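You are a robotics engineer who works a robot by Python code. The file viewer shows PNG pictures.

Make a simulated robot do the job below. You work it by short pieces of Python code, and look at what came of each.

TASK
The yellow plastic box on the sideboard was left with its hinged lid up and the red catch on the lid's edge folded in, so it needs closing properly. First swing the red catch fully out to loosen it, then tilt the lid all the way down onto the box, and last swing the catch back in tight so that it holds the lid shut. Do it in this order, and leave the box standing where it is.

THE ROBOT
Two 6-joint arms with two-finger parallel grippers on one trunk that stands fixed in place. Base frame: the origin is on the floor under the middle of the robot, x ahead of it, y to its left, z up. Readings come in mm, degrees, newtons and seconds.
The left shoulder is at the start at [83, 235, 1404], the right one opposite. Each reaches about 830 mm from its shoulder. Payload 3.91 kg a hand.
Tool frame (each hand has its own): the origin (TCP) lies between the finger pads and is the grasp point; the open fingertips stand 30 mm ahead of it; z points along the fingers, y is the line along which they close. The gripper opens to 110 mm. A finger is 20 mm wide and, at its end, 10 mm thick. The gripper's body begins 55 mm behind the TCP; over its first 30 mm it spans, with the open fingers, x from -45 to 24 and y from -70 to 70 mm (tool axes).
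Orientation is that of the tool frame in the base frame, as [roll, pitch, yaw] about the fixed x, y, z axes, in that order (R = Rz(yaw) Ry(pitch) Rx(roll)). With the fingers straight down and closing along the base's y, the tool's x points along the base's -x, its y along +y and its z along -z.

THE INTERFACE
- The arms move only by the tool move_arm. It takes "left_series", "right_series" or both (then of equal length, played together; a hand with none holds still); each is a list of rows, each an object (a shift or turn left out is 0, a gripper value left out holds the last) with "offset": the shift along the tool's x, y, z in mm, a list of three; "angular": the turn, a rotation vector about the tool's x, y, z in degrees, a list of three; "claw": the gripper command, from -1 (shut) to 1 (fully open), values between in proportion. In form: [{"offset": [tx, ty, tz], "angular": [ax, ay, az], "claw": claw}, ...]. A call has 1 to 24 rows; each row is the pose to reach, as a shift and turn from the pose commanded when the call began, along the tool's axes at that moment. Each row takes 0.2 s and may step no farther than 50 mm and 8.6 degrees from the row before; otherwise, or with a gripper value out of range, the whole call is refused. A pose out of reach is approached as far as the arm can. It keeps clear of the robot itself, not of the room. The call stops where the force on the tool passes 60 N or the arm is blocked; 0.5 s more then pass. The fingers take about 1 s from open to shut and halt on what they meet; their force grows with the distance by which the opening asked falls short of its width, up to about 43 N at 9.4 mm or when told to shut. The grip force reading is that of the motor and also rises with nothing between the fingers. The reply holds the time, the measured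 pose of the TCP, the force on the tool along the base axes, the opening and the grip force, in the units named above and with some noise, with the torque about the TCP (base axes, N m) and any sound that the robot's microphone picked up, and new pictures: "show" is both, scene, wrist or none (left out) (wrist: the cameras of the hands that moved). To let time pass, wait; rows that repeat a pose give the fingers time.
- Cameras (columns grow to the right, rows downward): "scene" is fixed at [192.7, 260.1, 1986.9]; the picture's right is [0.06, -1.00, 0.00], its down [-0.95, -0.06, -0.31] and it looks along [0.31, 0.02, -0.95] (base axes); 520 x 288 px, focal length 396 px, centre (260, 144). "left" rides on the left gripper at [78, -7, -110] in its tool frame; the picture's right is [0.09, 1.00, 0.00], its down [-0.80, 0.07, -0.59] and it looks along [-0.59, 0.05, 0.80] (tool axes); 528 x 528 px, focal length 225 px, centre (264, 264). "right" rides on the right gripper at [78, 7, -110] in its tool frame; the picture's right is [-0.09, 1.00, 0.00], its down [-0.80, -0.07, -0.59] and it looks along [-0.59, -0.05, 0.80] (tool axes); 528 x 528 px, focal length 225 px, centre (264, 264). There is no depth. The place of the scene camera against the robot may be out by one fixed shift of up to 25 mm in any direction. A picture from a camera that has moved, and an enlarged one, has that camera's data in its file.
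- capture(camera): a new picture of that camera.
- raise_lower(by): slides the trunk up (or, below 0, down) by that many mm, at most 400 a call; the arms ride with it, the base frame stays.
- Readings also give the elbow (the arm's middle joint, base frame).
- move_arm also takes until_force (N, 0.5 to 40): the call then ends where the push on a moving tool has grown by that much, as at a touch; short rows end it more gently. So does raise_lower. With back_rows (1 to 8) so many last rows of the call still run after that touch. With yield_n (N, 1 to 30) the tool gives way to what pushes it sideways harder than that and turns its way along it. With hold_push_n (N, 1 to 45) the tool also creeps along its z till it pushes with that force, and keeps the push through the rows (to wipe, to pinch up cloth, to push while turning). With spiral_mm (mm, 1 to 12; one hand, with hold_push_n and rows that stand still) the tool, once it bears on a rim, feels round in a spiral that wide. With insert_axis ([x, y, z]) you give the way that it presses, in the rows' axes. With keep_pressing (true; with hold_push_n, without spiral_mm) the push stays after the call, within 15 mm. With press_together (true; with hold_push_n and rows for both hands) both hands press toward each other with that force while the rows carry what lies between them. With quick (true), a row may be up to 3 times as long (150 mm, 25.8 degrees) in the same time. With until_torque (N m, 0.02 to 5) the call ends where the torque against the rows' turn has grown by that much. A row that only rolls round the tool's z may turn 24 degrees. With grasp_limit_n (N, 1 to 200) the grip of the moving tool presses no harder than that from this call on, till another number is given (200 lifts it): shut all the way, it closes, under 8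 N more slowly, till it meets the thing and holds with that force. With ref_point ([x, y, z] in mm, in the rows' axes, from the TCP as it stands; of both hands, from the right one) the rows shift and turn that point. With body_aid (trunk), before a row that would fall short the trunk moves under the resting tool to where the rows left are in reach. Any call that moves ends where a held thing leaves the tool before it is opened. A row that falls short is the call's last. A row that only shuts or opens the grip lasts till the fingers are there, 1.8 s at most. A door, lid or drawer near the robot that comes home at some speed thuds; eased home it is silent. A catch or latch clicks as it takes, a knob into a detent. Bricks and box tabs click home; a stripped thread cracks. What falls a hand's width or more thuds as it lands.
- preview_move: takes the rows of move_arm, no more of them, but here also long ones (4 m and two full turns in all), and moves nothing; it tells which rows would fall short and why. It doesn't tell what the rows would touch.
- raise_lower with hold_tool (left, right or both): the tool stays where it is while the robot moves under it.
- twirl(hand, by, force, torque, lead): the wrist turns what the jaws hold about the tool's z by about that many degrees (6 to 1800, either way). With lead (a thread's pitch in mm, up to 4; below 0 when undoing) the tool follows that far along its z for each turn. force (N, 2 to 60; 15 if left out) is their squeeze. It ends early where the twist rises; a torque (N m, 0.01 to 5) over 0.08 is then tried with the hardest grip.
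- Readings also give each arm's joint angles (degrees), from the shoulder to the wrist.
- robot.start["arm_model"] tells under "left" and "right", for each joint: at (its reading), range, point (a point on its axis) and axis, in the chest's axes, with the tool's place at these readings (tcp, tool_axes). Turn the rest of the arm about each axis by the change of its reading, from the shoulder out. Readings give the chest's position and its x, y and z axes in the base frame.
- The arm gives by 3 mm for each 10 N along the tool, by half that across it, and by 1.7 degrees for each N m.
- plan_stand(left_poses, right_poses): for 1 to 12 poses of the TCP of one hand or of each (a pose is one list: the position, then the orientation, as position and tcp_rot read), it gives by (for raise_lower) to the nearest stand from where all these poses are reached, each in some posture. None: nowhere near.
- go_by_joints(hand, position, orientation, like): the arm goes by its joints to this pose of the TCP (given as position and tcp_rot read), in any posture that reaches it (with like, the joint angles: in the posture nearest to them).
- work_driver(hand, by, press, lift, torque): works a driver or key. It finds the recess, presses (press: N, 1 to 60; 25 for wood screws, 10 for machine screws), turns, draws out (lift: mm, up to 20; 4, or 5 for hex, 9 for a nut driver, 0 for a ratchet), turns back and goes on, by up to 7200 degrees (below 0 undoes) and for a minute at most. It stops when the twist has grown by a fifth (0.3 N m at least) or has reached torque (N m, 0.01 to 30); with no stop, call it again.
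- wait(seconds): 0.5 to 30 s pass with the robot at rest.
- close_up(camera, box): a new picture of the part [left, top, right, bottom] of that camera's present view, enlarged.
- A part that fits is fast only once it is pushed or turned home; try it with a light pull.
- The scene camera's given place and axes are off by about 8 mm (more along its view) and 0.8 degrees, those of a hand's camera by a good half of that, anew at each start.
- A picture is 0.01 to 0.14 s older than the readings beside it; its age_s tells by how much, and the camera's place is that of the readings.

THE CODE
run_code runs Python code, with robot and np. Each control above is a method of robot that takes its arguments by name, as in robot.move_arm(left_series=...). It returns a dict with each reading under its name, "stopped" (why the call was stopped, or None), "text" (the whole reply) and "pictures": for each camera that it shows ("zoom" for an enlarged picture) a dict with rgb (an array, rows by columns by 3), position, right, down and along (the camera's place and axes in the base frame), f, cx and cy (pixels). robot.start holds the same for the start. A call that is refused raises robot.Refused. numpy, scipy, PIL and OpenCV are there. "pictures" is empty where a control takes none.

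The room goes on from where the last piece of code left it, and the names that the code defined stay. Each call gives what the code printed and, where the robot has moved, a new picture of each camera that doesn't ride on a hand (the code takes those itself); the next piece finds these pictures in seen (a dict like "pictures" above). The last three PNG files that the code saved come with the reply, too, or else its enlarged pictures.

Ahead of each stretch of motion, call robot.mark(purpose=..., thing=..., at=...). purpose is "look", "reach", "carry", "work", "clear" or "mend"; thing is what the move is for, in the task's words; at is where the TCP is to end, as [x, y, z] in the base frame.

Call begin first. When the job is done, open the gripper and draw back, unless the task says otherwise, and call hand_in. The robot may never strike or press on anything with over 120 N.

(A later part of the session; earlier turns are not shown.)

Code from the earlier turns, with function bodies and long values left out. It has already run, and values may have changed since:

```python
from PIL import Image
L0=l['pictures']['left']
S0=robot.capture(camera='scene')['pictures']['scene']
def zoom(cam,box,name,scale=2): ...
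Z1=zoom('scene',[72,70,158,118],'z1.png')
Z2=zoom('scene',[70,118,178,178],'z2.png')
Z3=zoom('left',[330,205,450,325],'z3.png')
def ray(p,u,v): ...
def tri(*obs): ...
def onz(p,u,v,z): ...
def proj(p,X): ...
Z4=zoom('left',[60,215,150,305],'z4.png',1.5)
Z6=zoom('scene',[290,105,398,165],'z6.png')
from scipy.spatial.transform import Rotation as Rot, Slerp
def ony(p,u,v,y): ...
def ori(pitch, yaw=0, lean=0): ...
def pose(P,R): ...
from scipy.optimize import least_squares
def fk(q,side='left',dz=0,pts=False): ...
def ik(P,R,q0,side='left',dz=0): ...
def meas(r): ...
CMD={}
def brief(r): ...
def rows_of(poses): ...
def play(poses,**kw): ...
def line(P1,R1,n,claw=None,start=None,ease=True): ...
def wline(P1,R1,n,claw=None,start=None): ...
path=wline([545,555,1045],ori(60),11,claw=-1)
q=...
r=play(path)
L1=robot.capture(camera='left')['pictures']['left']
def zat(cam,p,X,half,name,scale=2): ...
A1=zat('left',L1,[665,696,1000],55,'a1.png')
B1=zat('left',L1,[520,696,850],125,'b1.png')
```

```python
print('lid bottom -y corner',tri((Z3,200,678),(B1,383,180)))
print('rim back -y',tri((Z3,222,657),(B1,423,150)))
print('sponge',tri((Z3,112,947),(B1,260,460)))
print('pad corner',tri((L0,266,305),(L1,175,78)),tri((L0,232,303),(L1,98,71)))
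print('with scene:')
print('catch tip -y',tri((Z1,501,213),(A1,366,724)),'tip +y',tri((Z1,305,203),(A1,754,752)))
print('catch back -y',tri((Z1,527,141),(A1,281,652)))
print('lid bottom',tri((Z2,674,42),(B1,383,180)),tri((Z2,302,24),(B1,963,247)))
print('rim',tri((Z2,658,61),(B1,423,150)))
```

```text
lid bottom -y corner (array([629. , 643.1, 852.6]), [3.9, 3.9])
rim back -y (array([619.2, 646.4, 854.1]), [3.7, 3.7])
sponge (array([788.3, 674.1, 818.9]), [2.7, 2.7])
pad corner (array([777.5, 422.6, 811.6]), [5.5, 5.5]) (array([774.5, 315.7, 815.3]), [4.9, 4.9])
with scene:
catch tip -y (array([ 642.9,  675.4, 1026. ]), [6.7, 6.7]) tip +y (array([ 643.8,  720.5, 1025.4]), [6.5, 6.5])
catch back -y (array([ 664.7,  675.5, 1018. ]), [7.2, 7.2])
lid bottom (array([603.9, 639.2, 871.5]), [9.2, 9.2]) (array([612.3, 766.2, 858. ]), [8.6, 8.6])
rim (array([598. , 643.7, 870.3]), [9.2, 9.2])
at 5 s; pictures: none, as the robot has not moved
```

```python
F1=zoom('left',[232,215,342,325],'f1.png')
r=play(line([588,696,1022],ori(60),7))
L2=robot.capture(camera='left')['pictures']['left']
A2=zoom('left',[195,180,305,290],'a2.png')
B2=zoom('left',[125,0,375,250],'b2.png')
```

```text
f1.png {'position': array([ 410.9,  549.9, 1029.6]), 'right': array([-0.0469,  0.9961, -0.0755]), 'down': array([-0.1172,  0.0696,  0.9906]), 'along': array([0.992 , 0.0553, 0.1134]), 'f': 1080.8, 'cx': 153.6, 'cy': 235.2, 'age_s': 0.022, 'scale': 2} (528, 528, 3)
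{'t': 7.4, 'stopped': None, 'left_position': [584.7, 695.1, 1022.2], 'left_tcp_rot': [-179.9, 60.1, -179.8], 'left_wrist_force': [-0.6, 0.4, -0.7], 'left_moment': [0.01, -0.01, -0.01], 'left_grip_width': 0.3, 'left_grasp_force': 33.4, 'left_joint angles': [15.7, 64.0, 0.0, 55.4, 99.9, -38.2, -46.7], 'chest position': [4.8, 1.6, 1275.2]}
["left joints allow a turn about the tool's z of: [120.0, -220.0]"] cmd [ 588.  696. 1022.]
a2.png {'position': array([ 452.1,  689.2, 1009.8]), 'right': array([-0.0462,  0.9958, -0.078 ]), 'down': array([-0.1154,  0.0722,  0.9907]), 'along': array([0.9922, 0.0548, 0.1115]), 'f': 1080.8, 'cx': 331.2, 'cy': 403.2, 'age_s': 0.024, 'scale': 2} (528, 528, 3)
b2.png {'position': array([ 452.1,  689.2, 1009.8]), 'right': array([-0.0462,  0.9958, -0.078 ]), 'down': array([-0.1154,  0.0722,  0.9907]), 'along': array([0.9922, 0.0548, 0.1115]), 'f': 475.5, 'cx': 293.6, 'cy': 557.6, 'age_s': 0.024, 'scale': 2} (528, 528, 3)
at 7 s; pictures: scene, f1.png, a2.png, b2.png
```

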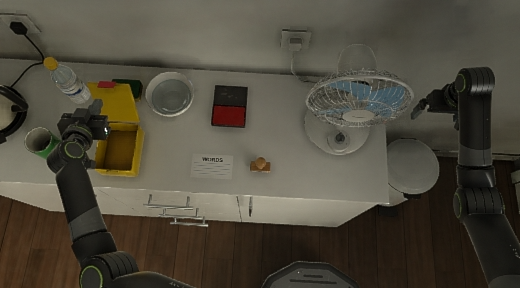

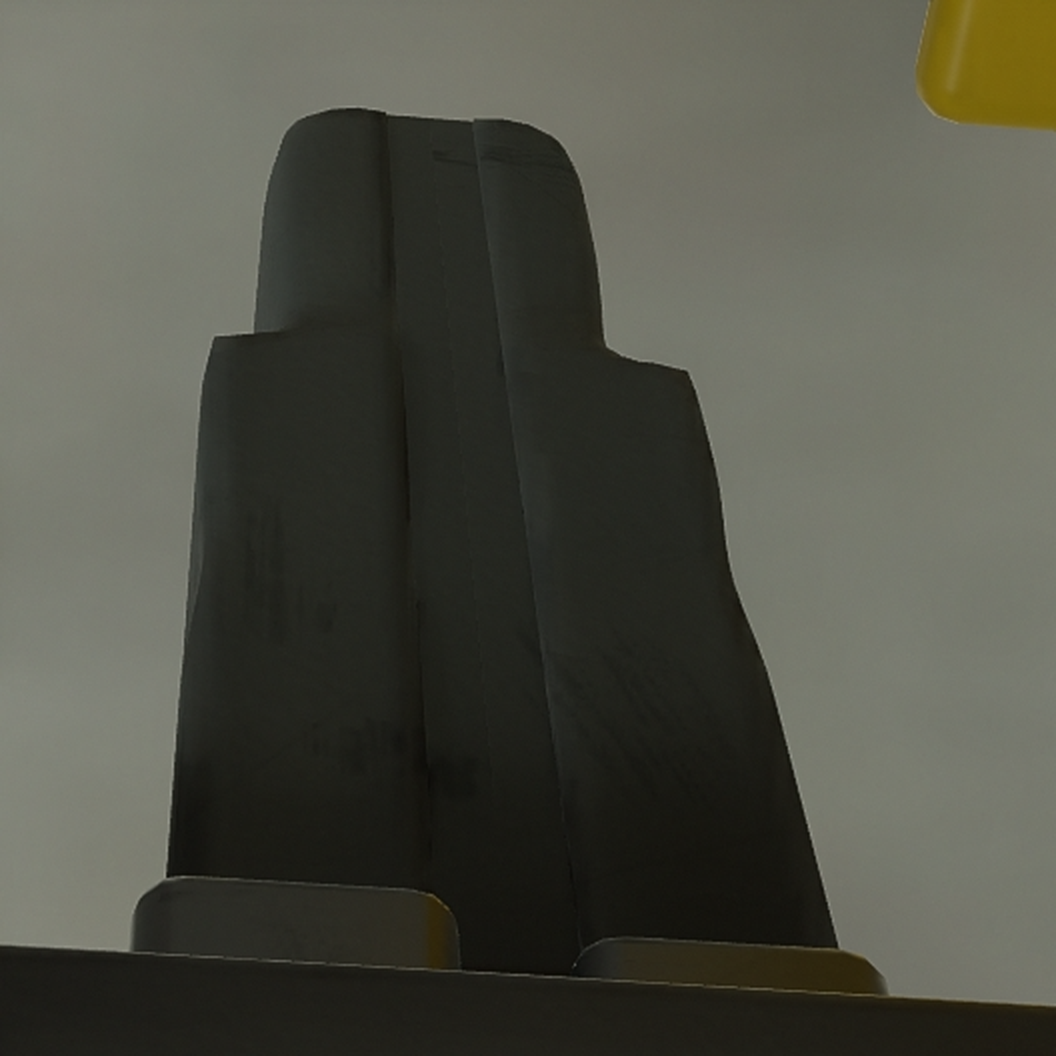

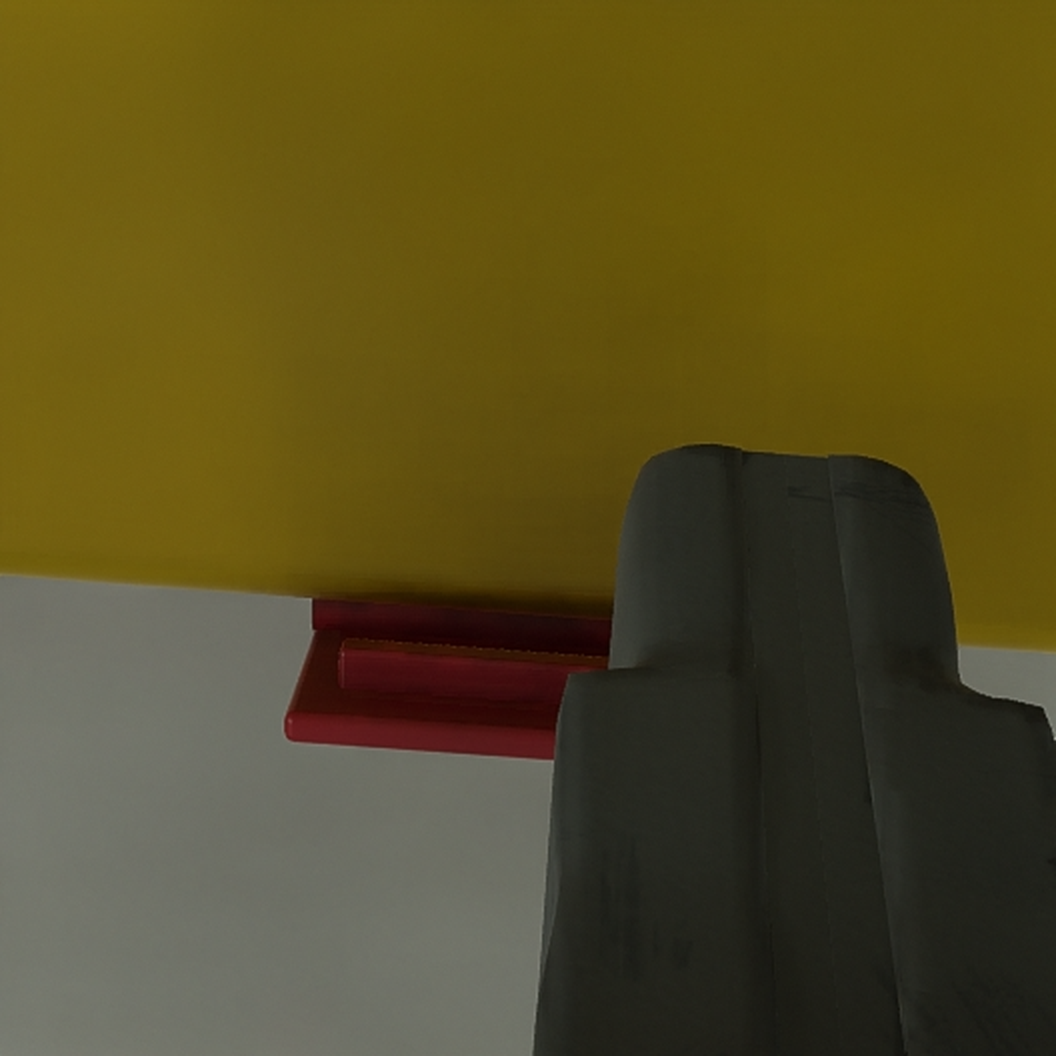

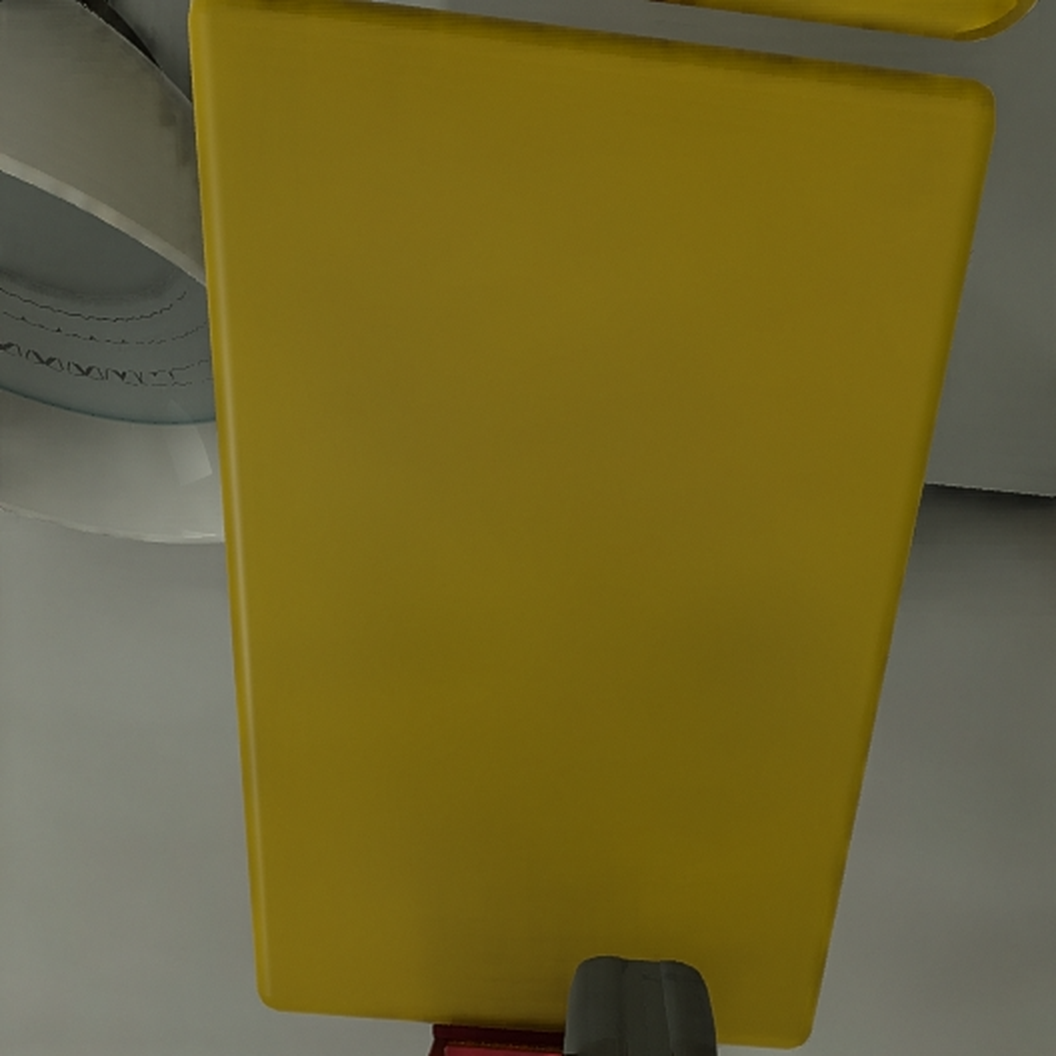

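```python
for n,a,b in [('tip outer',(368,724),(288,739)),('tip inner',(371,703),(289,715)),('rib top',(391,652),(345,648)),('rib base',(387,684),(341,686)),('barrel/plate',(298,643),(315,629))]:
    print(n,tri((A1,*a),(A2,*b)))
print('lid top -y',tri((B1,212,959),(B2,261,1007)),'+y',tri((B1,652,991),(B2,809,1048)))
print('lid bottom +y',tri((B1,961,249),(B2,994,84)))
P2,R2=meas(r)
print('finger tip predicted',proj(A2,P2+R2@[10,0,30]),'seen (786,453)', proj(A2,P2+R2@[-10,0,30]))
Ps,Rs=meas(robot.start)
for t in ([10,55,30],[-10,55,30]): print(t,proj(Z3,Ps+Rs@t))
print('seen (273,257),(192,466)')
print([10,-55,30],proj(Z4,Ps+Rs@[10,-55,30]),proj(L0,Ps+Rs@[10,-55,30]),proj(L0,Ps+Rs@[-10,-55,30]))
print(R2.T@(A2['position']-P2),Rs.T@(L0['position']-Ps))
Image.fromarray(L0['rgb']).crop((160,205,220,265)).resize((900,900),Image.BICUBIC).save('c.png')
S2=zoom('scene',[72,70,158,118],'s2.png')
```

```text
tip outer (array([ 639.3,  666.6, 1026.1]), [1.2, 1.2])
tip inner (array([ 639.1,  666.6, 1023.9]), [1.3, 1.3])
rib top (array([ 644. ,  670.6, 1018.1]), [1.3, 1.3])
rib base (array([ 643.8,  670.5, 1021.5]), [1.2, 1.2])
barrel/plate (array([ 657.4,  666.4, 1017.2]), [1.3, 1.3])
lid top -y (array([ 655.1,  630.3, 1013.6]), [1.3, 1.3]) +y (array([ 650.9,  745.6, 1013.1]), [1.4, 1.4])
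lid bottom +y (array([605.1, 745.6, 869.7]), [0.9, 0.9])
finger tip predicted [657.75215384 400.89985185] seen (786,453) [634.55277517 642.40469075]
[10, 55, 30] [107.30561089 189.78500074]
[-10, 55, 30] [ 38.16275622 401.44656131]
seen (273,257),(192,466)
[10, -55, 30] [1070.31712648  -12.96456636] [181.60990077 213.51062642] [185.14387371 239.39217711]
[  76.85885755   -5.62696341 -108.776759  ] [  76.89466182   -5.79453618 -111.45601973]
s2.png {'position': array([ 192.7,  260.1, 1986.9]), 'right': array([ 0.0625, -0.998 ,  0.    ]), 'down': array([-0.9485, -0.0594, -0.3112]), 'along': array([ 0.3106,  0.0194, -0.9504]), 'f': 2373.8, 'cx': 1130.0, 'cy': 444.0, 'age_s': 0.084, 'scale': 2} (288, 520, 3)
at 7 s; pictures: c.png, s2.png
```

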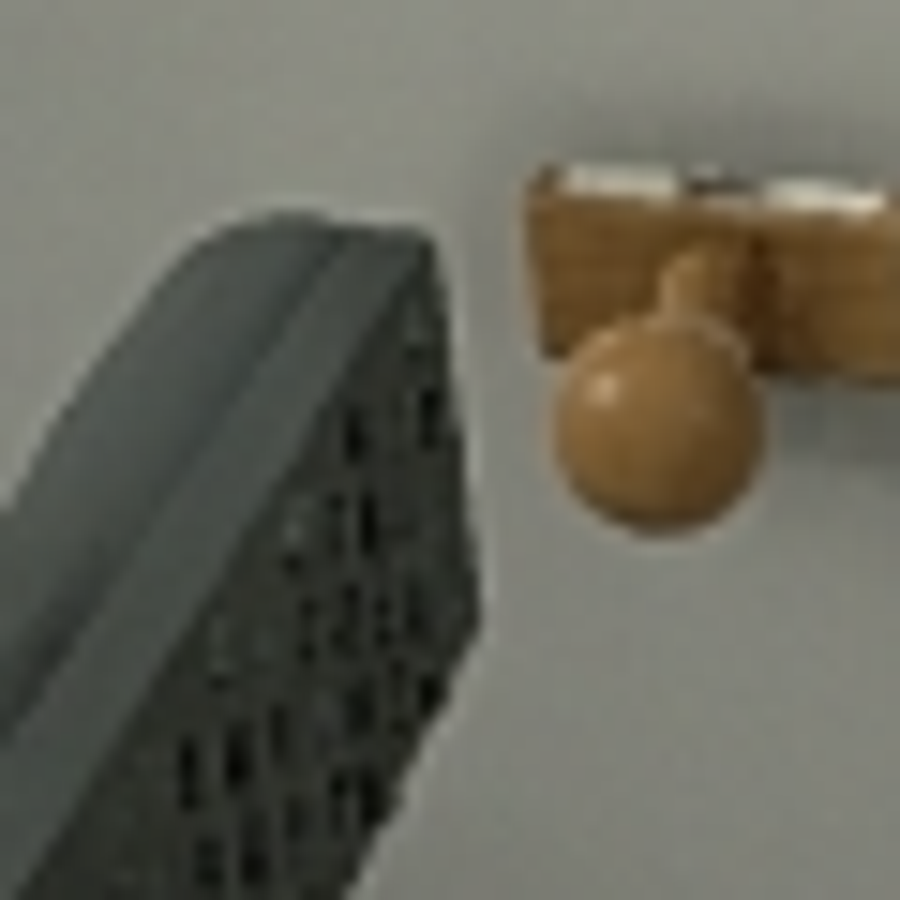

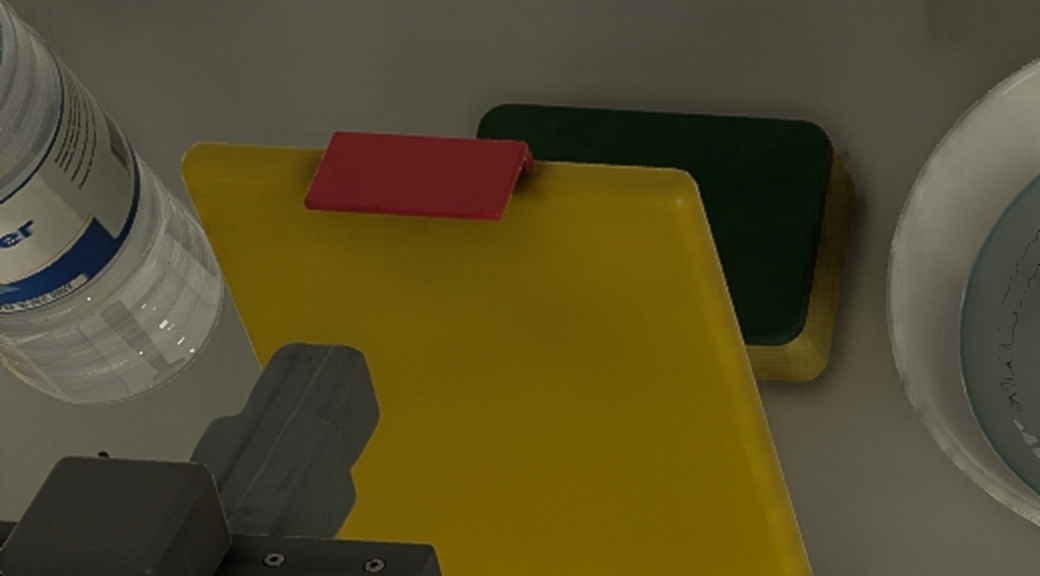

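```python
c=robot.capture(camera='left');print(c['text'][:300])
# poses: (position, R, sigma)
POSES={0:((Ps+ (L0['position']-Rs@[78,-7,-110]))/2,ori(0)),1:(np.array([544.6,556.0,1044.0]),ori(60.1)),2:(np.array([586.2,695.7,1022.2]),ori(60.05))}
CR0=np.array([Rs.T@L0['right'],Rs.T@L0['down'],Rs.T@L0['along']]).T
CR0=Rot.from_matrix(CR0).as_matrix(); CP0=np.array([78,-7,-110.])
SR0=Rot.from_matrix(np.array([S0['right'],S0['down'],S0['along']]).T).as_matrix();SP0=np.array(S0['position'])
def nrm(p,u,v):
    s=p.get('scale',1);return np.array([(u/s-p['cx'])/p['f'],(v/s-p['cy'])/p['f']]),p['f']*s
OBS={ # name: list of (pose id or 'S', picture,u,v,sigma px)
'tipO':[(1,A1,368,724,3),(2,A2,288,739,3),('S',Z1,500,214,3)],
'tipO+':[(1,A1,752,752,4),('S',Z1,305,204,3)],
'tipI':[(1,A1,371,703,3),(2,A2,289,715,3)],
'ribT':[(1,A1,391,652,3),(2,A2,345,648,3)],
'ribB':[(1,A1,387,684,3),(2,A2,341,686,3)],
'barP':[(1,A1,298,643,4),(2,A2,315,629,4)],
'back':[(1,A1,281,652,4),('S',Z1,527,141,3)],
'lidT-':[(1,B1,212,959,5),(2,B2,261,1007,5),('S',Z1,686,188,12)],
'lidT+':[(1,B1,652,991,5),(2,B2,809,1048,5),('S',Z1,176,160,12)],
'lidB+':[(1,B1,961,249,5),(2,B2,994,84,5),('S',Z2,301,23,5)],
'lidB-':[(0,Z3,200,678,5),(1,B1,383,180,5),('S',Z2,674,42,5)],
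'rimB-':[(0,Z3,222,657,6),(1,B1,423,150,6),('S',Z2,658,61,6)],
'rimF-':[(0,Z3,408,205,5),('S',Z2,592,508,4)],
'rimF+':[(0,Z3,849,237,6),('S',Z2,217,487,5)],
'botF-':[(0,Z3,310,85,6),('S',Z2,655,567,5)],
'botB-':[(0,Z3,150,520,8),('S',Z2,720,140,8)],
'lug+':[(0,Z3,708,209,5),('S',Z2,347,510,4)],
'lug-':[(0,Z3,560,196,5),('S',Z2,467,516,4)],
'f2':[(0,Z4,366,307,2),('S',Z6,545,375,2)],
'f0':[(0,Z4,493,427,2),('S',Z6,473,254,2)],
'pad1':[(0,L0,266,305,1),(1,L1,175,78,1.5),('S',S0,215,85,1)],
'pad2':[(0,L0,232,303,1),(1,L1,98,71,1.5),('S',S0,248,87,1)],
}
FING=[([10,55,30],Z3,273,257,6),([-10,55,30],Z3,192,466,6),([10,-55,30],L0,188.7,220.8,.7),([-10,-55,30],L0,192.1,246.3,.7),([10,0,30],A2,786,453,6)]
SF=[(2,[-10,0,30],S2,332,345,3)]
def bundle():
    names=list(OBS);ids=list(POSES)
    X0=np.array([tri(*[(o[1],o[2],o[3]) for o in OBS[n]])[0] for n in names])
    def unpack(x):
        cp=CP0+x[0:3];cr=Rot.from_rotvec(x[3:6],degrees=True).as_matrix()@CR0
        sp=SP0+x[6:9];sr=Rot.from_rotvec(x[9:12],degrees=True).as_matrix()@SR0
        T={i:(POSES[i][0]+x[12+6*k:15+6*k],Rot.from_rotvec(x[15+6*k:18+6*k],degrees=True).as_matrix()@POSES[i][1]) for k,i in enumerate(ids)}
        X=dict(zip(names,x[12+6*len(ids):].reshape(-1,3)))
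        return cp,cr,sp,sr,T,X
    def e(o,R,X,p,u,v,s):
        d=R.T@(X-o);n,f=nrm(p,u,v);return (d[:2]/d[2]-n)*f/s
    def res(x):
        cp,cr,sp,sr,T,X=unpack(x);out=[x[0:3]/5,x[3:6]/.5,x[6:9]/16,x[9:12]/.8]
        for k in range(len(ids)): out+= [x[12+6*k:15+6*k]/.9,x[15+6*k:18+6*k]/.15]
        for n in names:
            for i,*o in OBS[n]:
                out.append(e(sp,sr,X[n],*o) if i=='S' else e(T[i][0]+T[i][1]@cp,T[i][1]@cr,X[n],*o))
        for t,*o in FING: out.append(e(cp,cr,np.array(t),*o))
        for i,t,*o in SF: out.append(e(sp,sr,T[i][0]+T[i][1]@t,*o))
        for a,b in [('rimF-','rimB-'),('rimF+','rimB-'),('botF-','botB-'),('lug+','lug-'),('tipO','tipO+'),('pad1','pad2'),('lidB+','lidB-')]: out.append([(X[a][2]-X[b][2])/1])
        return np.concatenate(out)
    s=least_squares(res,np.r_[np.zeros(12+6*len(ids)),X0.ravel()],loss='soft_l1')
    print('cost',s.cost,len(s.fun)-len(s.x),'hand',s.x[:6].round(2),'scene',s.x[6:12].round(2));print(s.x[12:12+6*len(ids)].reshape(-1,6).round(2))
    cp,cr,sp,sr,T,X=unpack(s.x)
    for n in names: print(n,X[n].round(1))
    return cp,cr,sp,sr,T,X
cp,cr,sp,sr,T,X=bundle()
```

```text
taken
cost 12.751241268023517 57 hand [-2.8  -7.03 10.86 -0.12 -0.03  0.26] scene [-0.57 -1.32  3.41 -1.06 -0.25 -0.59]
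[[ 0.06 -0.07 -0.03 -0.02  0.   -0.03]
 [-0.05  1.05 -0.02  0.05 -0.01  0.04]
 [-0.01 -0.83  0.03 -0.01  0.02  0.01]]
tipO [ 648.2  658.3 1023.7]
tipO+ [ 648.2  701.2 1023.8]
tipI [ 648.   658.3 1021.6]
ribT [ 652.8  662.3 1015.8]
ribB [ 652.6  662.2 1019.2]
barP [ 666.   658.1 1014.8]
back [ 670.5  658.4 1015.8]
lidT- [ 663.5  622.5 1011. ]
lidT+ [ 661.5  737.6 1011.3]
lidB+ [611.3 736.2 871.7]
lidB- [611.  622.1 871.6]
rimB- [604.5 626.2 871.2]
rimF- [459.6 624.6 871.2]
rimF+ [459.6 737.4 871.1]
botF- [455.9 621.6 810.5]
botB- [600.3 622.1 810.6]
lug+ [454.9 698.3 870.6]
lug- [454.9 661.5 870.5]
f2 [591.4 -10.5 833.1]
f0 [631.6  12.3 833.2]
pad1 [779.2 415.7 809. ]
pad2 [780.1 308.  809. ]
at 7 s; pictures: none, as the robot has not moved
```

```python
R60=ori(60);YC=680.
def tcp_for(pt,R,tool): return np.array(pt,float)-R@np.array(tool,float)
TOP=[-10,0,30]
Pt=tcp_for([649.5,YC,1012],R60,TOP)
robot.mark(purpose='reach',thing='red catch',at=[float(x) for x in Pt])
r=play(line(Pt,R60,4))
A3=zoom('left',[220,185,330,295],'a3.png')
S3=zoom('scene',[72,70,158,118],'s3.png')
```

```text
{'t': 8.7, 'stopped': None, 'left_position': [617.3, 679.1, 1018.1], 'left_tcp_rot': [-179.9, 60.1, -179.8], 'left_wrist_force': [0.5, -0.4, 0.2], 'left_moment': [-0.01, -0.02, -0.01], 'left_grip_width': 0.3, 'left_grasp_force': 33.3, 'left_joint angles': [21.9, 60.1, 0.0, 52.2, 92.6, -39.5, -45.0], 'chest position': [5.8, 3.5, 1274.9]}
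["left joints allow a turn about the tool's z of: [120.0, -210.0]"] cmd [ 618.5  680.  1018.3]
a3.png {'position': array([ 483.6,  673.2, 1004.8]), 'right': array([-0.0453,  0.9959, -0.0793]), 'down': array([-0.1146,  0.0736,  0.9907]), 'along': array([0.9924, 0.0539, 0.1107]), 'f': 1080.8, 'cx': 211.2, 'cy': 379.2, 'age_s': 0.028, 'scale': 2} (528, 528, 3)
s3.png {'position': array([ 192.7,  260.1, 1986.9]), 'right': array([ 0.0625, -0.998 ,  0.    ]), 'down': array([-0.9485, -0.0594, -0.3112]), 'along': array([ 0.3106,  0.0194, -0.9504]), 'f': 2373.8, 'cx': 1130.0, 'cy': 444.0, 'age_s': 0.053, 'scale': 2} (288, 520, 3)
at 9 s; pictures: scene, a3.png, s3.png
```

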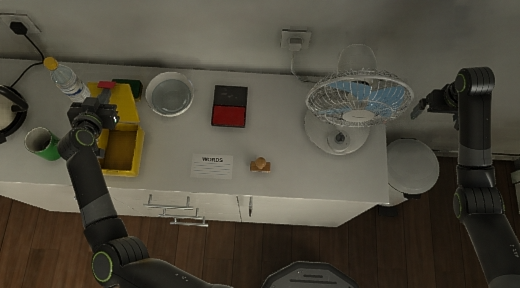

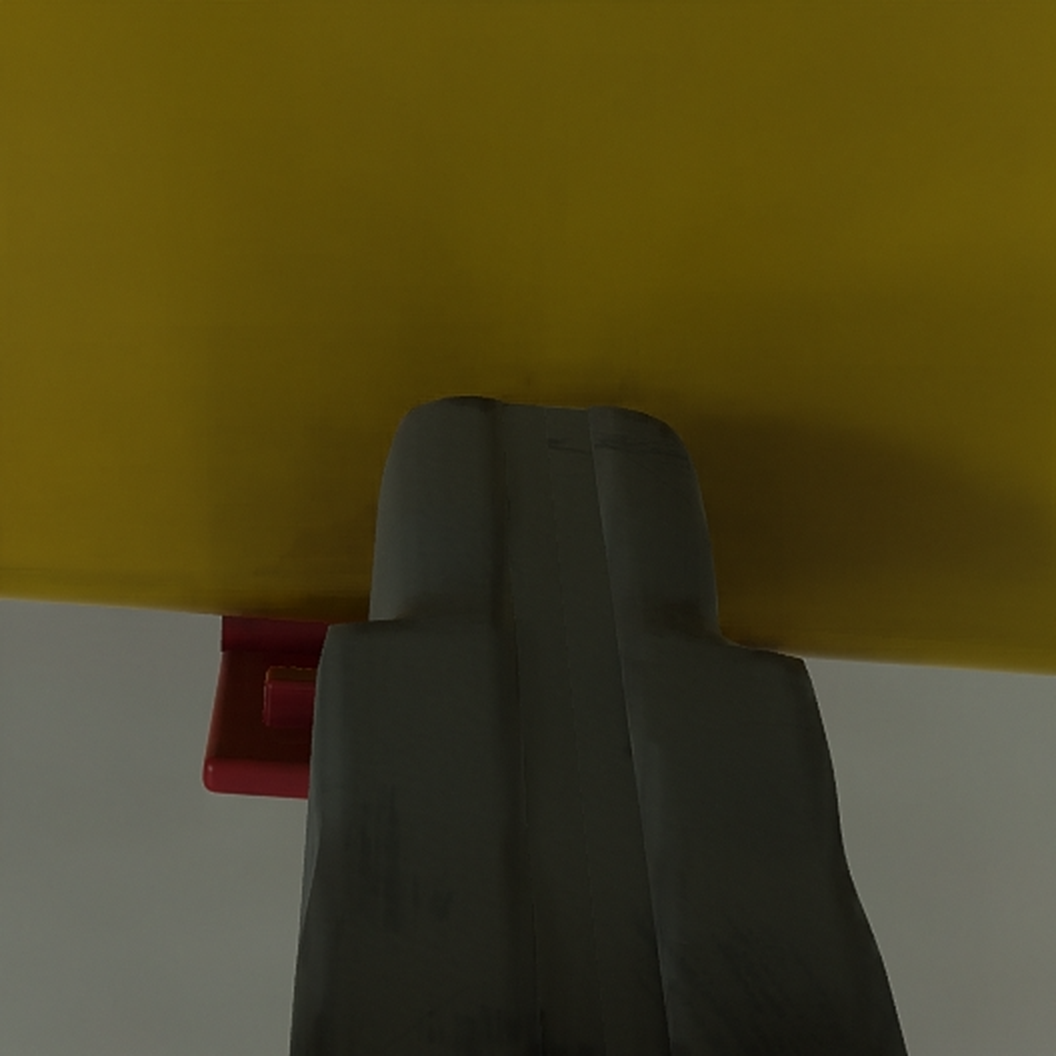

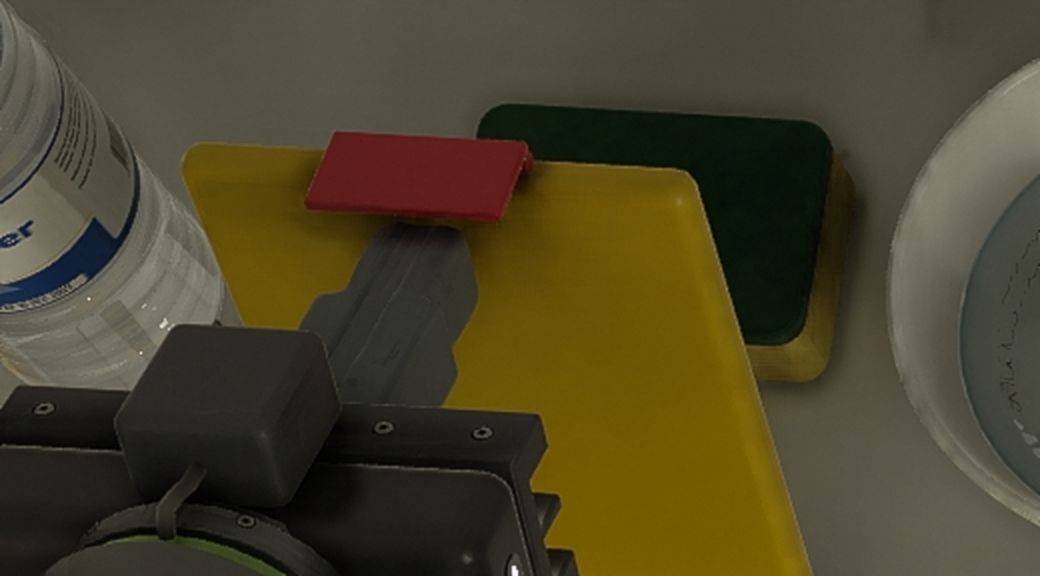

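```python
POSES[3]=(np.array([617.8,679.7,1018.1]),ori(60.05))
OBS['tipO'].append((3,A3,207,790,3));OBS['tipI'].append((3,A3,207,761,3));OBS['ribT'].append((3,A3,270,680,3));OBS['ribB'].append((3,A3,266,723,3));OBS['barP'].append((3,A3,223,651,4))
SF.append((3,[-10,0,30],S3,428,224,3))
cp,cr,sp,sr,T,X=bundle()
print('finger corner',T[3][0]+T[3][1]@TOP)
```

```text
cost 13.995029704976897 69 hand [-2.95 -7.09 10.71 -0.13  0.03  0.21] scene [-0.31 -1.04  3.07 -1.06 -0.22 -0.56]
[[ 0.06 -0.06 -0.01 -0.01  0.   -0.03]
 [-0.1   1.44 -0.19  0.05 -0.    0.05]
 [-0.32 -0.74 -0.25 -0.01  0.03  0.01]
 [ 0.37 -0.13  0.48 -0.01 -0.01 -0.  ]]
tipO [ 647.5  658.6 1023.4]
tipO+ [ 647.7  701.6 1023.5]
tipI [ 647.2  658.5 1021.3]
ribT [ 652.   662.5 1015.5]
ribB [ 651.9  662.4 1018.8]
barP [ 665.2  658.4 1014.6]
back [ 669.9  658.8 1015.4]
lidT- [ 662.9  622.8 1010.8]
lidT+ [ 660.9  737.8 1011. ]
lidB+ [610.5 736.2 871.6]
lidB- [610.4 622.4 871.6]
rimB- [603.8 626.4 871.2]
rimF- [459.  624.9 871.3]
rimF+ [458.9 737.6 871.2]
botF- [455.3 621.9 810.4]
botB- [599.7 622.5 810.4]
lug+ [454.2 698.6 870.6]
lug- [454.3 661.8 870.5]
f2 [591.1  -9.8 833.2]
f0 [631.3  13.  833.1]
pad1 [778.5 416.3 808.9]
pad2 [779.6 308.7 808.9]
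finger corner [ 649.16174821  679.56450039 1012.27350305]
at 9 s; pictures: none, as the robot has not moved
```

```python
H=np.array([667.3,YC,1012.2])
def cpt(th,u,w,H_=None):
    t=np.radians(th);h=H if H_ is None else H_
    return h+u*np.array([-np.cos(t),0,np.sin(t)])+w*np.array([np.sin(t),0,np.cos(t)])
def fixL(p,P=None,R=None):
    P=CMD['P'] if P is None else P;R=CMD['R'] if R is None else R
    q=dict(p);M=R@cr;q.update(position=P+R@cp,right=M[:,0],down=M[:,1],along=M[:,2]);return q
def fixS(p):
    q=dict(p);q.update(position=sp,right=sr[:,0],down=sr[:,1],along=sr[:,2]);return q
path=[(tcp_for(cpt(th,17.5,1.6),R60,TOP),R60) for th in (8,18,28,38,48,58,66)]
robot.mark(purpose='work',thing='red catch',at=[float(x) for x in tcp_for(cpt(110,17.5,1.6),R60,TOP)])
r=play(path,until_force=6)
A4=fixL(zoom('left',[220,185,330,295],'a4.png'))
S4=fixS(zoom('scene',[72,70,158,118],'s4.png'))
```

```text
{'t': 10.6, 'stopped': None, 'left_position': [630.0, 680.8, 1035.8], 'left_tcp_rot': [180.0, 60.1, -179.9], 'left_wrist_force': [0.1, -0.3, 0.7], 'left_moment': [-0.02, 0.02, 0.0], 'left_grip_width': 0.3, 'left_grasp_force': 33.6, 'left_joint angles': [25.1, 60.2, 0.0, 51.0, 90.0, -41.3, -43.3], 'chest position': [5.7, 3.5, 1274.9]}
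["left joints allow a turn about the tool's z of: [120.0, -210.0]"] cmd [ 630.7  680.  1035.2]
a4.png {'position': array([ 496.8,  672.5, 1024.2]), 'right': array([-0.0465,  0.9959, -0.0769]), 'down': array([-0.1158,  0.0712,  0.9907]), 'along': array([0.9922, 0.0549, 0.1121]), 'f': 1080.8, 'cx': 211.2, 'cy': 379.2, 'age_s': 0.022, 'scale': 2} (528, 528, 3)
s4.png {'position': array([ 192.7,  260.1, 1986.9]), 'right': array([ 0.0625, -0.998 ,  0.    ]), 'down': array([-0.9485, -0.0594, -0.3112]), 'along': array([ 0.3106,  0.0194, -0.9504]), 'f': 2373.8, 'cx': 1130.0, 'cy': 444.0, 'age_s': 0.081, 'scale': 2} (288, 520, 3)
at 11 s; pictures: scene, a4.png, s4.png
```

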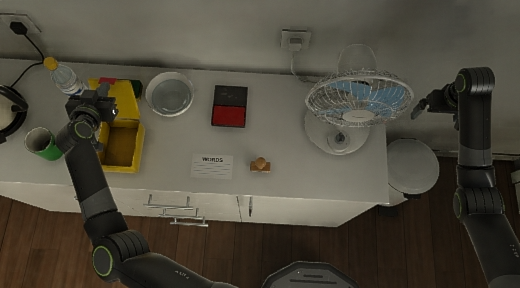

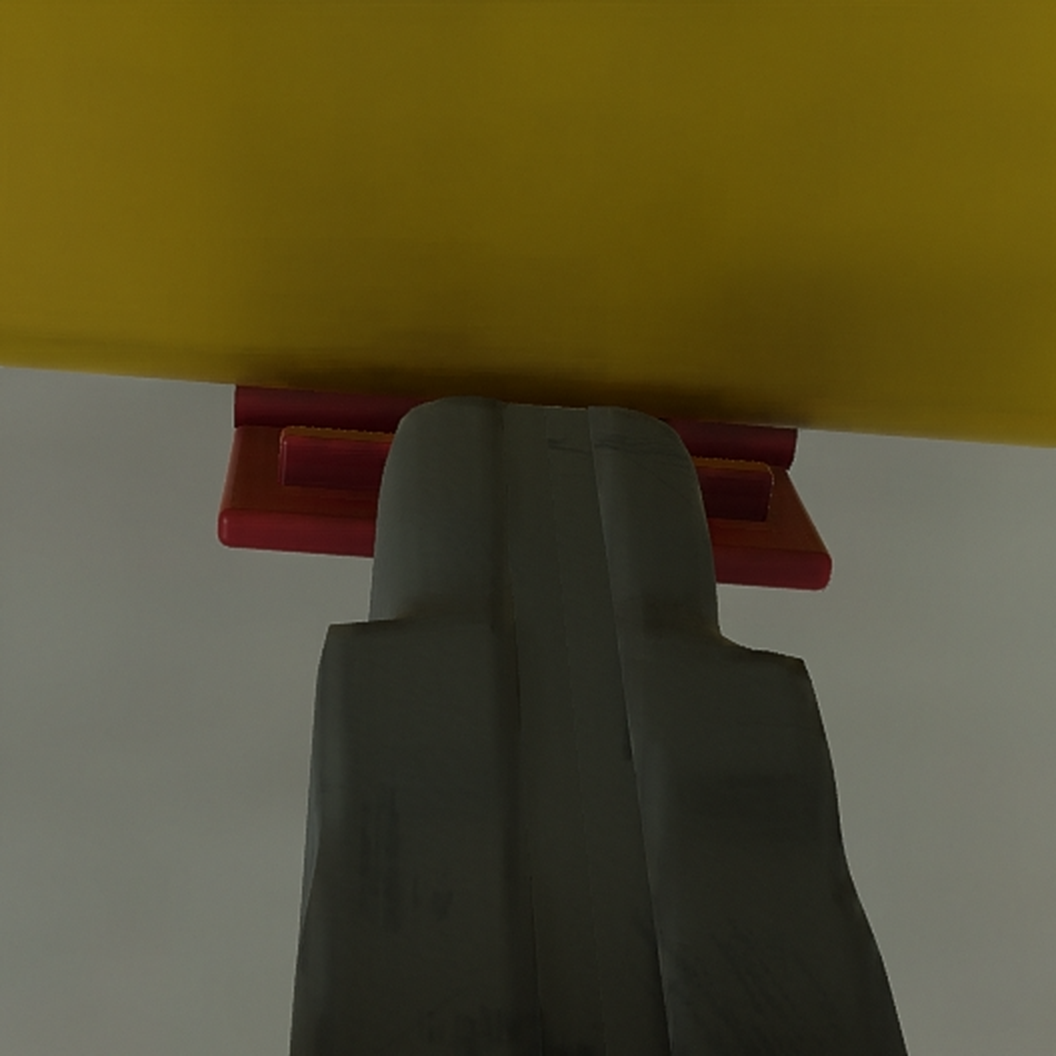

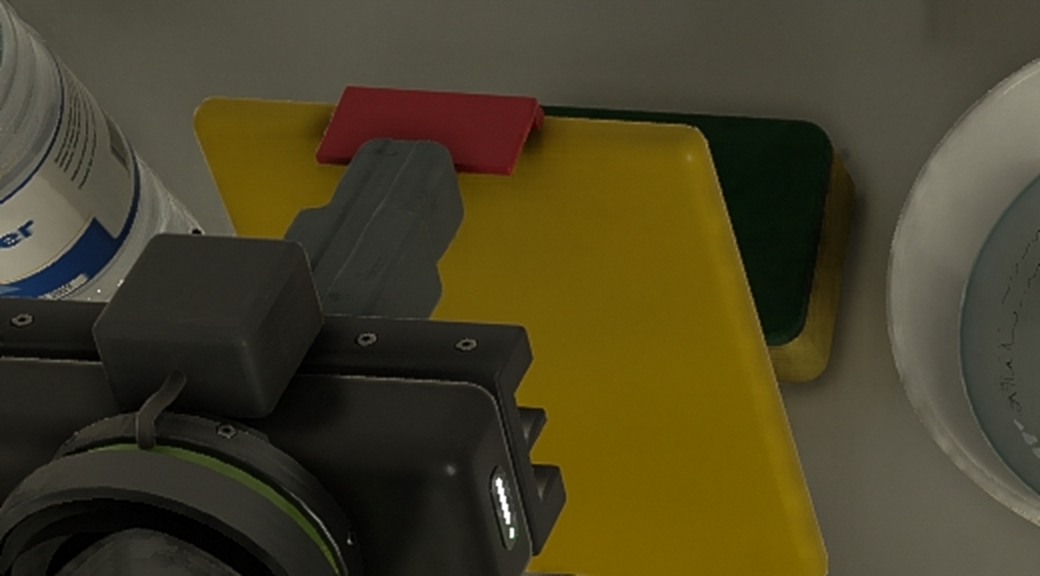

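```python
S4b=fixS(zoom('scene',[70,118,178,178],'s4b.png'))
print('tipO',tri((A4,224,545),(S4,511,169)),'tipO+',tri((A4,826,587),(S4,317,159)))
print('finger',CMD['P']+R60@TOP, proj(S4,CMD['P']+R60@TOP))
a=np.array(Image.open('z2.png')).astype(float);b=np.array(Image.open('s4b.png')).astype(float)
Image.fromarray(((a+b)/2).astype('uint8')).save('blend.png')
```

```text
s4b.png {'position': array([ 192.7,  260.1, 1986.9]), 'right': array([ 0.0625, -0.998 ,  0.    ]), 'down': array([-0.9485, -0.0594, -0.3112]), 'along': array([ 0.3106,  0.0194, -0.9504]), 'f': 1899.1, 'cx': 912.8, 'cy': 124.8, 'age_s': 0.081, 'scale': 2} (288, 520, 3)
tipO (array([ 659.4,  658.9, 1022.4]), [0.3, 0.3]) tipO+ (array([ 659.1,  701.9, 1022.5]), [0.1, 0.1])
finger [ 661.64378148  680.         1028.83782414] [407.111501   141.00559126]
at 11 s; pictures: s4b.png, blend.png
```

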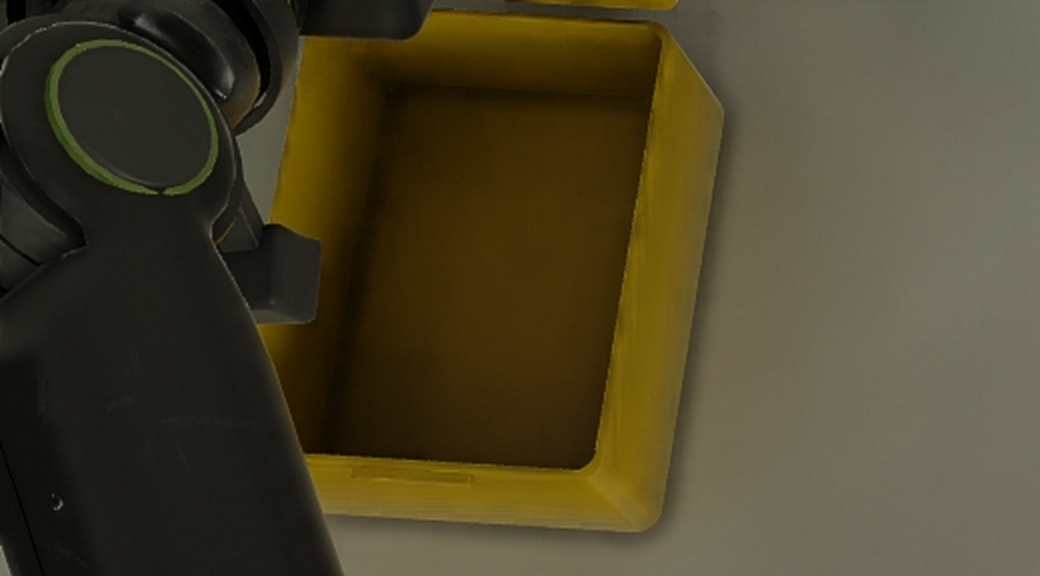

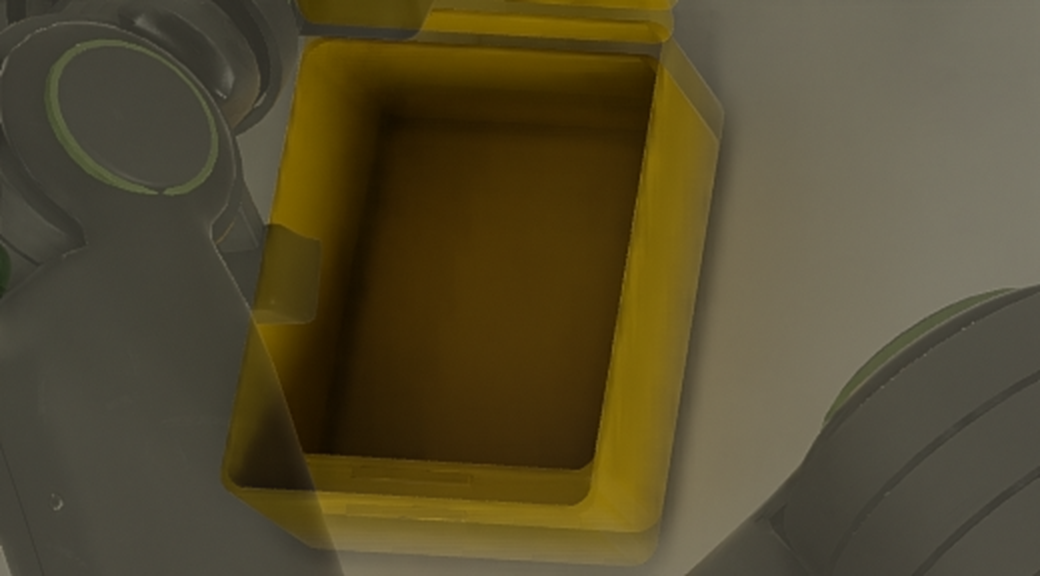

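```python
print('shift bottom back',onz(S4b,725,105,810)-onz(fixS(Z2),720,140,810),'rim back',onz(S4b,663,29,871)-onz(fixS(Z2),658,61,871))
H=np.array([677.3,YC,1012.2]);LOW=[10,0,30]
def about(P,R,C,deg):
    # turn about +y through C: positive swings the catch out / opens the lid
    M=Rot.from_euler('y',deg,degrees=True).as_matrix();return C+M@(np.array(P)-C),M@R
for p0 in (95,105,112):
    Rg=ori(p0);Pg=tcp_for(cpt(20,7.5,-0.5),Rg,LOW)
    for dz in (-130,-220):
        q=r['left_joint angles']
        for a in (0,20,40,50,55,60,65,70):
            P,R=about(Pg,Rg,H,a);q,e=ik(P,R,q,dz=dz);pts=fk(q,dz=dz,pts=True)[2]
            print(p0,dz,a,P.round(0),q,e,'elbow',pts[3].round(0),'wrist',pts[5].round(0),'cam',(P+R@cp).round(0))
```

```text
shift bottom back [12.3  0.1  0. ] rim back [10.8  0.   0. ]
95 -130 0 [ 639.  680. 1022.] [  30.   50.    0.   25.  161.  -45. -119.] 0.0 elbow [ 249.  491. 1097.] wrist [ 449.  679. 1002.] cam [547. 666. 938.]
95 -130 20 [ 645.  680. 1034.] [ 27.  56.   0.  42. 118. -33. -73.] 0.0 elbow [ 225.  516. 1116.] wrist [ 462.  681. 1085.] cam [530. 666. 987.]
95 -130 40 [ 654.  680. 1044.] [ 37.  57.   0.  39.  81. -49. -45.] 0.0 elbow [ 262.  512. 1148.] wrist [ 500.  678. 1150.] cam [ 530.  666. 1039.]
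95 -130 50 [ 660.  680. 1047.] [ 47.  56.   0.  30.  68. -58. -43.] 0.0 elbow [ 298.  500. 1178.] wrist [ 528.  678. 1182.] cam [ 537.  666. 1065.]
95 -130 55 [ 663.  680. 1049.] [ 55.  55.   0.  20.  61. -61. -46.] 0.0 elbow [ 324.  488. 1205.] wrist [ 543.  678. 1196.] cam [ 542.  666. 1077.]
95 -130 60 [ 666.  680. 1050.] [ 64.  54.   0.   7.  54. -61. -50.] 5.1 elbow [ 347.  474. 1241.] wrist [ 555.  675. 1206.] cam [ 548.  666. 1088.]
95 -130 65 [ 670.  680. 1051.] [ 65.  53.   0.   7.  48. -64. -46.] 15.0 elbow [ 352.  469. 1243.] wrist [ 564.  665. 1209.] cam [ 555.  666. 1099.]
95 -130 70 [ 673.  680. 1051.] [ 67.  53.   0.   7.  42. -67. -44.] 25.7 elbow [ 356.  467. 1252.] wrist [ 570.  661. 1225.] cam [ 563.  666. 1109.]
95 -220 0 [ 639.  680. 1022.] [  23.   58.    0.   48.  156.  -30. -103.] 0.0 elbow [ 205.  525. 1026.] wrist [ 450.  680. 1004.] cam [547. 666. 938.]
95 -220 20 [ 645.  680. 1034.] [ 26.  63.   0.  54. 105. -34. -51.] 0.0 elbow [ 207.  539. 1057.] wrist [ 462.  678. 1079.] cam [530. 666. 987.]
95 -220 40 [ 654.  680. 1044.] [ 40.  63.   0.  46.  76. -56. -34.] 0.0 elbow [ 255.  530. 1093.] wrist [ 496.  683. 1149.] cam [ 530.  666. 1039.]
95 -220 50 [ 660.  680. 1047.] [ 52.  61.   0.  36.  64. -67. -35.] 0.0 elbow [ 296.  513. 1125.] wrist [ 524.  683. 1186.] cam [ 537.  666. 1065.]
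95 -220 55 [ 663.  680. 1049.] [ 59.  59.   0.  28.  57. -71. -38.] 0.0 elbow [ 319.  499. 1145.] wrist [ 542.  679. 1195.] cam [ 542.  666. 1077.]
95 -220 60 [ 666.  680. 1050.] [ 73.  57.   0.   7.  46. -69. -46.] 0.8 elbow [ 349.  476. 1200.] wrist [ 558.  679. 1202.] cam [ 548.  666. 1088.]
95 -220 65 [ 670.  680. 1051.] [ 75.  56.   0.   7.  41. -72. -44.] 11.8 elbow [ 355.  470. 1207.] wrist [ 568.  667. 1214.] cam [ 555.  666. 1099.]
95 -220 70 [ 673.  680. 1051.] [ 76.  56.   0.   7.  36. -75. -42.] 23.3 elbow [ 356.  469. 1211.] wrist [ 570.  665. 1223.] cam [ 563.  666. 1109.]
105 -130 0 [ 639.  680. 1016.] [  41.   48.    0.    2.  164.  -63. -128.] 19.8 elbow [ 298.  474. 1125.] wrist [449. 676. 982.] cam [562. 666. 918.]
105 -130 20 [ 642.  680. 1029.] [  46.   52.    0.    2.  142.  -53. -113.] 19.7 elbow [ 306.  485. 1159.] wrist [ 465.  699. 1041.] cam [537. 666. 963.]
105 -130 40 [ 650.  680. 1040.] [ 54.  55.   0.   2. 104. -50. -86.] 27.9 elbow [ 321.  489. 1201.] wrist [ 493.  707. 1115.] cam [ 528.  666. 1014.]
105 -130 50 [ 655.  680. 1044.] [ 59.  55.   0.   2.  85. -51. -73.] 22.1 elbow [ 333.  484. 1222.] wrist [ 517.  698. 1151.] cam [ 531.  666. 1040.]
105 -130 55 [ 658.  680. 1046.] [ 61.  55.   0.   2.  76. -53. -67.] 16.9 elbow [ 337.  482. 1231.] wrist [ 525.  694. 1166.] cam [ 534.  666. 1053.]
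105 -130 60 [ 661.  680. 1048.] [ 63.  55.   0.   2.  67. -55. -61.] 10.3 elbow [ 341.  480. 1240.] wrist [ 533.  690. 1181.] cam [ 538.  666. 1065.]
105 -130 65 [ 665.  680. 1049.] [ 65.  55.   0.   2.  60. -57. -56.] 2.5 elbow [ 345.  477. 1248.] wrist [ 541.  686. 1196.] cam [ 543.  666. 1077.]
105 -130 70 [ 668.  680. 1050.] [ 64.  54.   0.   7.  53. -61. -50.] 5.9 elbow [ 347.  474. 1241.] wrist [ 555.  675. 1206.] cam [ 549.  666. 1088.]
105 -220 0 [ 639.  680. 1016.] [  34.   54.    0.   26.  164.  -48. -118.] 20.0 elbow [ 257.  504. 1036.] wrist [464. 698. 971.] cam [562. 666. 918.]
105 -220 20 [ 642.  680. 1029.] [ 23.  61.   0.  52. 129. -28. -75.] 0.0 elbow [ 199.  535. 1041.] wrist [ 451.  681. 1039.] cam [537. 666. 963.]
105 -220 40 [ 650.  680. 1040.] [ 32.  64.   0.  52.  88. -44. -39.] 0.0 elbow [ 227.  538. 1076.] wrist [ 477.  680. 1120.] cam [ 528.  666. 1014.]
105 -220 50 [ 655.  680. 1044.] [ 41.  63.   0.  46.  76. -57. -35.] 0.0 elbow [ 259.  529. 1096.] wrist [ 499.  681. 1156.] cam [ 531.  666. 1040.]
105 -220 55 [ 658.  680. 1046.] [ 46.  62.   0.  42.  70. -62. -34.] 0.0 elbow [ 276.  522. 1108.] wrist [ 512.  680. 1171.] cam [ 534.  666. 1053.]
105 -220 60 [ 661.  680. 1048.] [ 52.  60.   0.  36.  64. -67. -36.] 0.0 elbow [ 299.  510. 1121.] wrist [ 530.  677. 1180.] cam [ 538.  666. 1065.]
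105 -220 65 [ 665.  680. 1049.] [ 60.  59.   0.  27.  57. -71. -39.] 0.0 elbow [ 321.  498. 1149.] wrist [ 543.  680. 1199.] cam [ 543.  666. 1077.]
105 -220 70 [ 668.  680. 1050.] [ 73.  57.   0.   7.  46. -69. -46.] 1.6 elbow [ 349.  476. 1200.] wrist [ 558.  679. 1202.] cam [ 549.  666. 1088.]
112 -130 0 [ 639.  680. 1012.] [  41.   48.    0.    2.  164.  -66. -129.] 51.5 elbow [ 298.  474. 1125.] wrist [449. 676. 982.] cam [575. 666. 906.]
112 -130 20 [ 641.  680. 1026.] [  43.   50.    0.    2.  152.  -56. -121.] 11.1 elbow [ 301.  480. 1140.] wrist [ 455.  689. 1008.] cam [544. 666. 947.]
112 -130 40 [ 648.  680. 1037.] [ 51.  54.   0.   2. 118. -50. -96.] 27.7 elbow [ 316.  488. 1186.] wrist [ 483.  705. 1088.] cam [530. 666. 997.]
112 -130 50 [ 652.  680. 1042.] [ 55.  55.   0.   2.  98. -50. -82.] 26.4 elbow [ 324.  488. 1205.] wrist [ 498.  705. 1122.] cam [ 530.  666. 1022.]
112 -130 55 [ 655.  680. 1044.] [ 58.  55.   0.   2.  88. -51. -75.] 23.3 elbow [ 331.  485. 1218.] wrist [ 513.  700. 1144.] cam [ 531.  666. 1035.]
112 -130 60 [ 658.  680. 1046.] [ 60.  55.   0.   2.  79. -52. -69.] 18.7 elbow [ 335.  483. 1226.] wrist [ 521.  696. 1158.] cam [ 534.  666. 1048.]
112 -130 65 [ 661.  680. 1047.] [ 62.  55.   0.   2.  70. -54. -63.] 12.6 elbow [ 339.  481. 1235.] wrist [ 529.  692. 1173.] cam [ 537.  666. 1060.]
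112 -130 70 [ 664.  680. 1049.] [ 64.  55.   0.   2.  63. -56. -58.] 5.2 elbow [ 343.  478. 1244.] wrist [ 537.  688. 1189.] cam [ 542.  666. 1072.]
112 -220 0 [ 639.  680. 1012.] [  46.   52.    0.    2.  164.  -66. -126.] 24.1 elbow [ 306.  485. 1069.] wrist [465. 699. 951.] cam [575. 666. 906.]
112 -220 20 [ 641.  680. 1026.] [  50.   56.    0.    2.  143.  -57. -112.] 39.1 elbow [ 307.  497. 1099.] wrist [ 467.  721. 1004.] cam [544. 666. 947.]
112 -220 40 [ 648.  680. 1037.] [ 60.  59.   0.   2. 105. -54. -86.] 46.3 elbow [ 321.  498. 1149.] wrist [ 495.  724. 1091.] cam [530. 666. 997.]
112 -220 50 [ 652.  680. 1042.] [ 65.  60.   0.   2.  86. -56. -73.] 40.2 elbow [ 326.  497. 1172.] wrist [ 506.  722. 1132.] cam [ 530.  666. 1022.]
112 -220 55 [ 655.  680. 1044.] [ 68.  59.   0.   2.  77. -57. -67.] 34.9 elbow [ 335.  490. 1182.] wrist [ 523.  709. 1149.] cam [ 531.  666. 1035.]
112 -220 60 [ 658.  680. 1046.] [ 70.  59.   0.   2.  68. -59. -62.] 28.2 elbow [ 337.  488. 1191.] wrist [ 528.  705. 1164.] cam [ 534.  666. 1048.]
112 -220 65 [ 661.  680. 1047.] [ 72.  59.   0.   2.  61. -61. -57.] 20.3 elbow [ 340.  485. 1200.] wrist [ 533.  701. 1179.] cam [ 537.  666. 1060.]
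112 -220 70 [ 664.  680. 1049.] [ 74.  58.   0.   2.  54. -63. -53.] 11.3 elbow [ 346.  479. 1206.] wrist [ 545.  690. 1191.] cam [ 542.  666. 1072.]
at 11 s; pictures: none, as the robot has not moved
```

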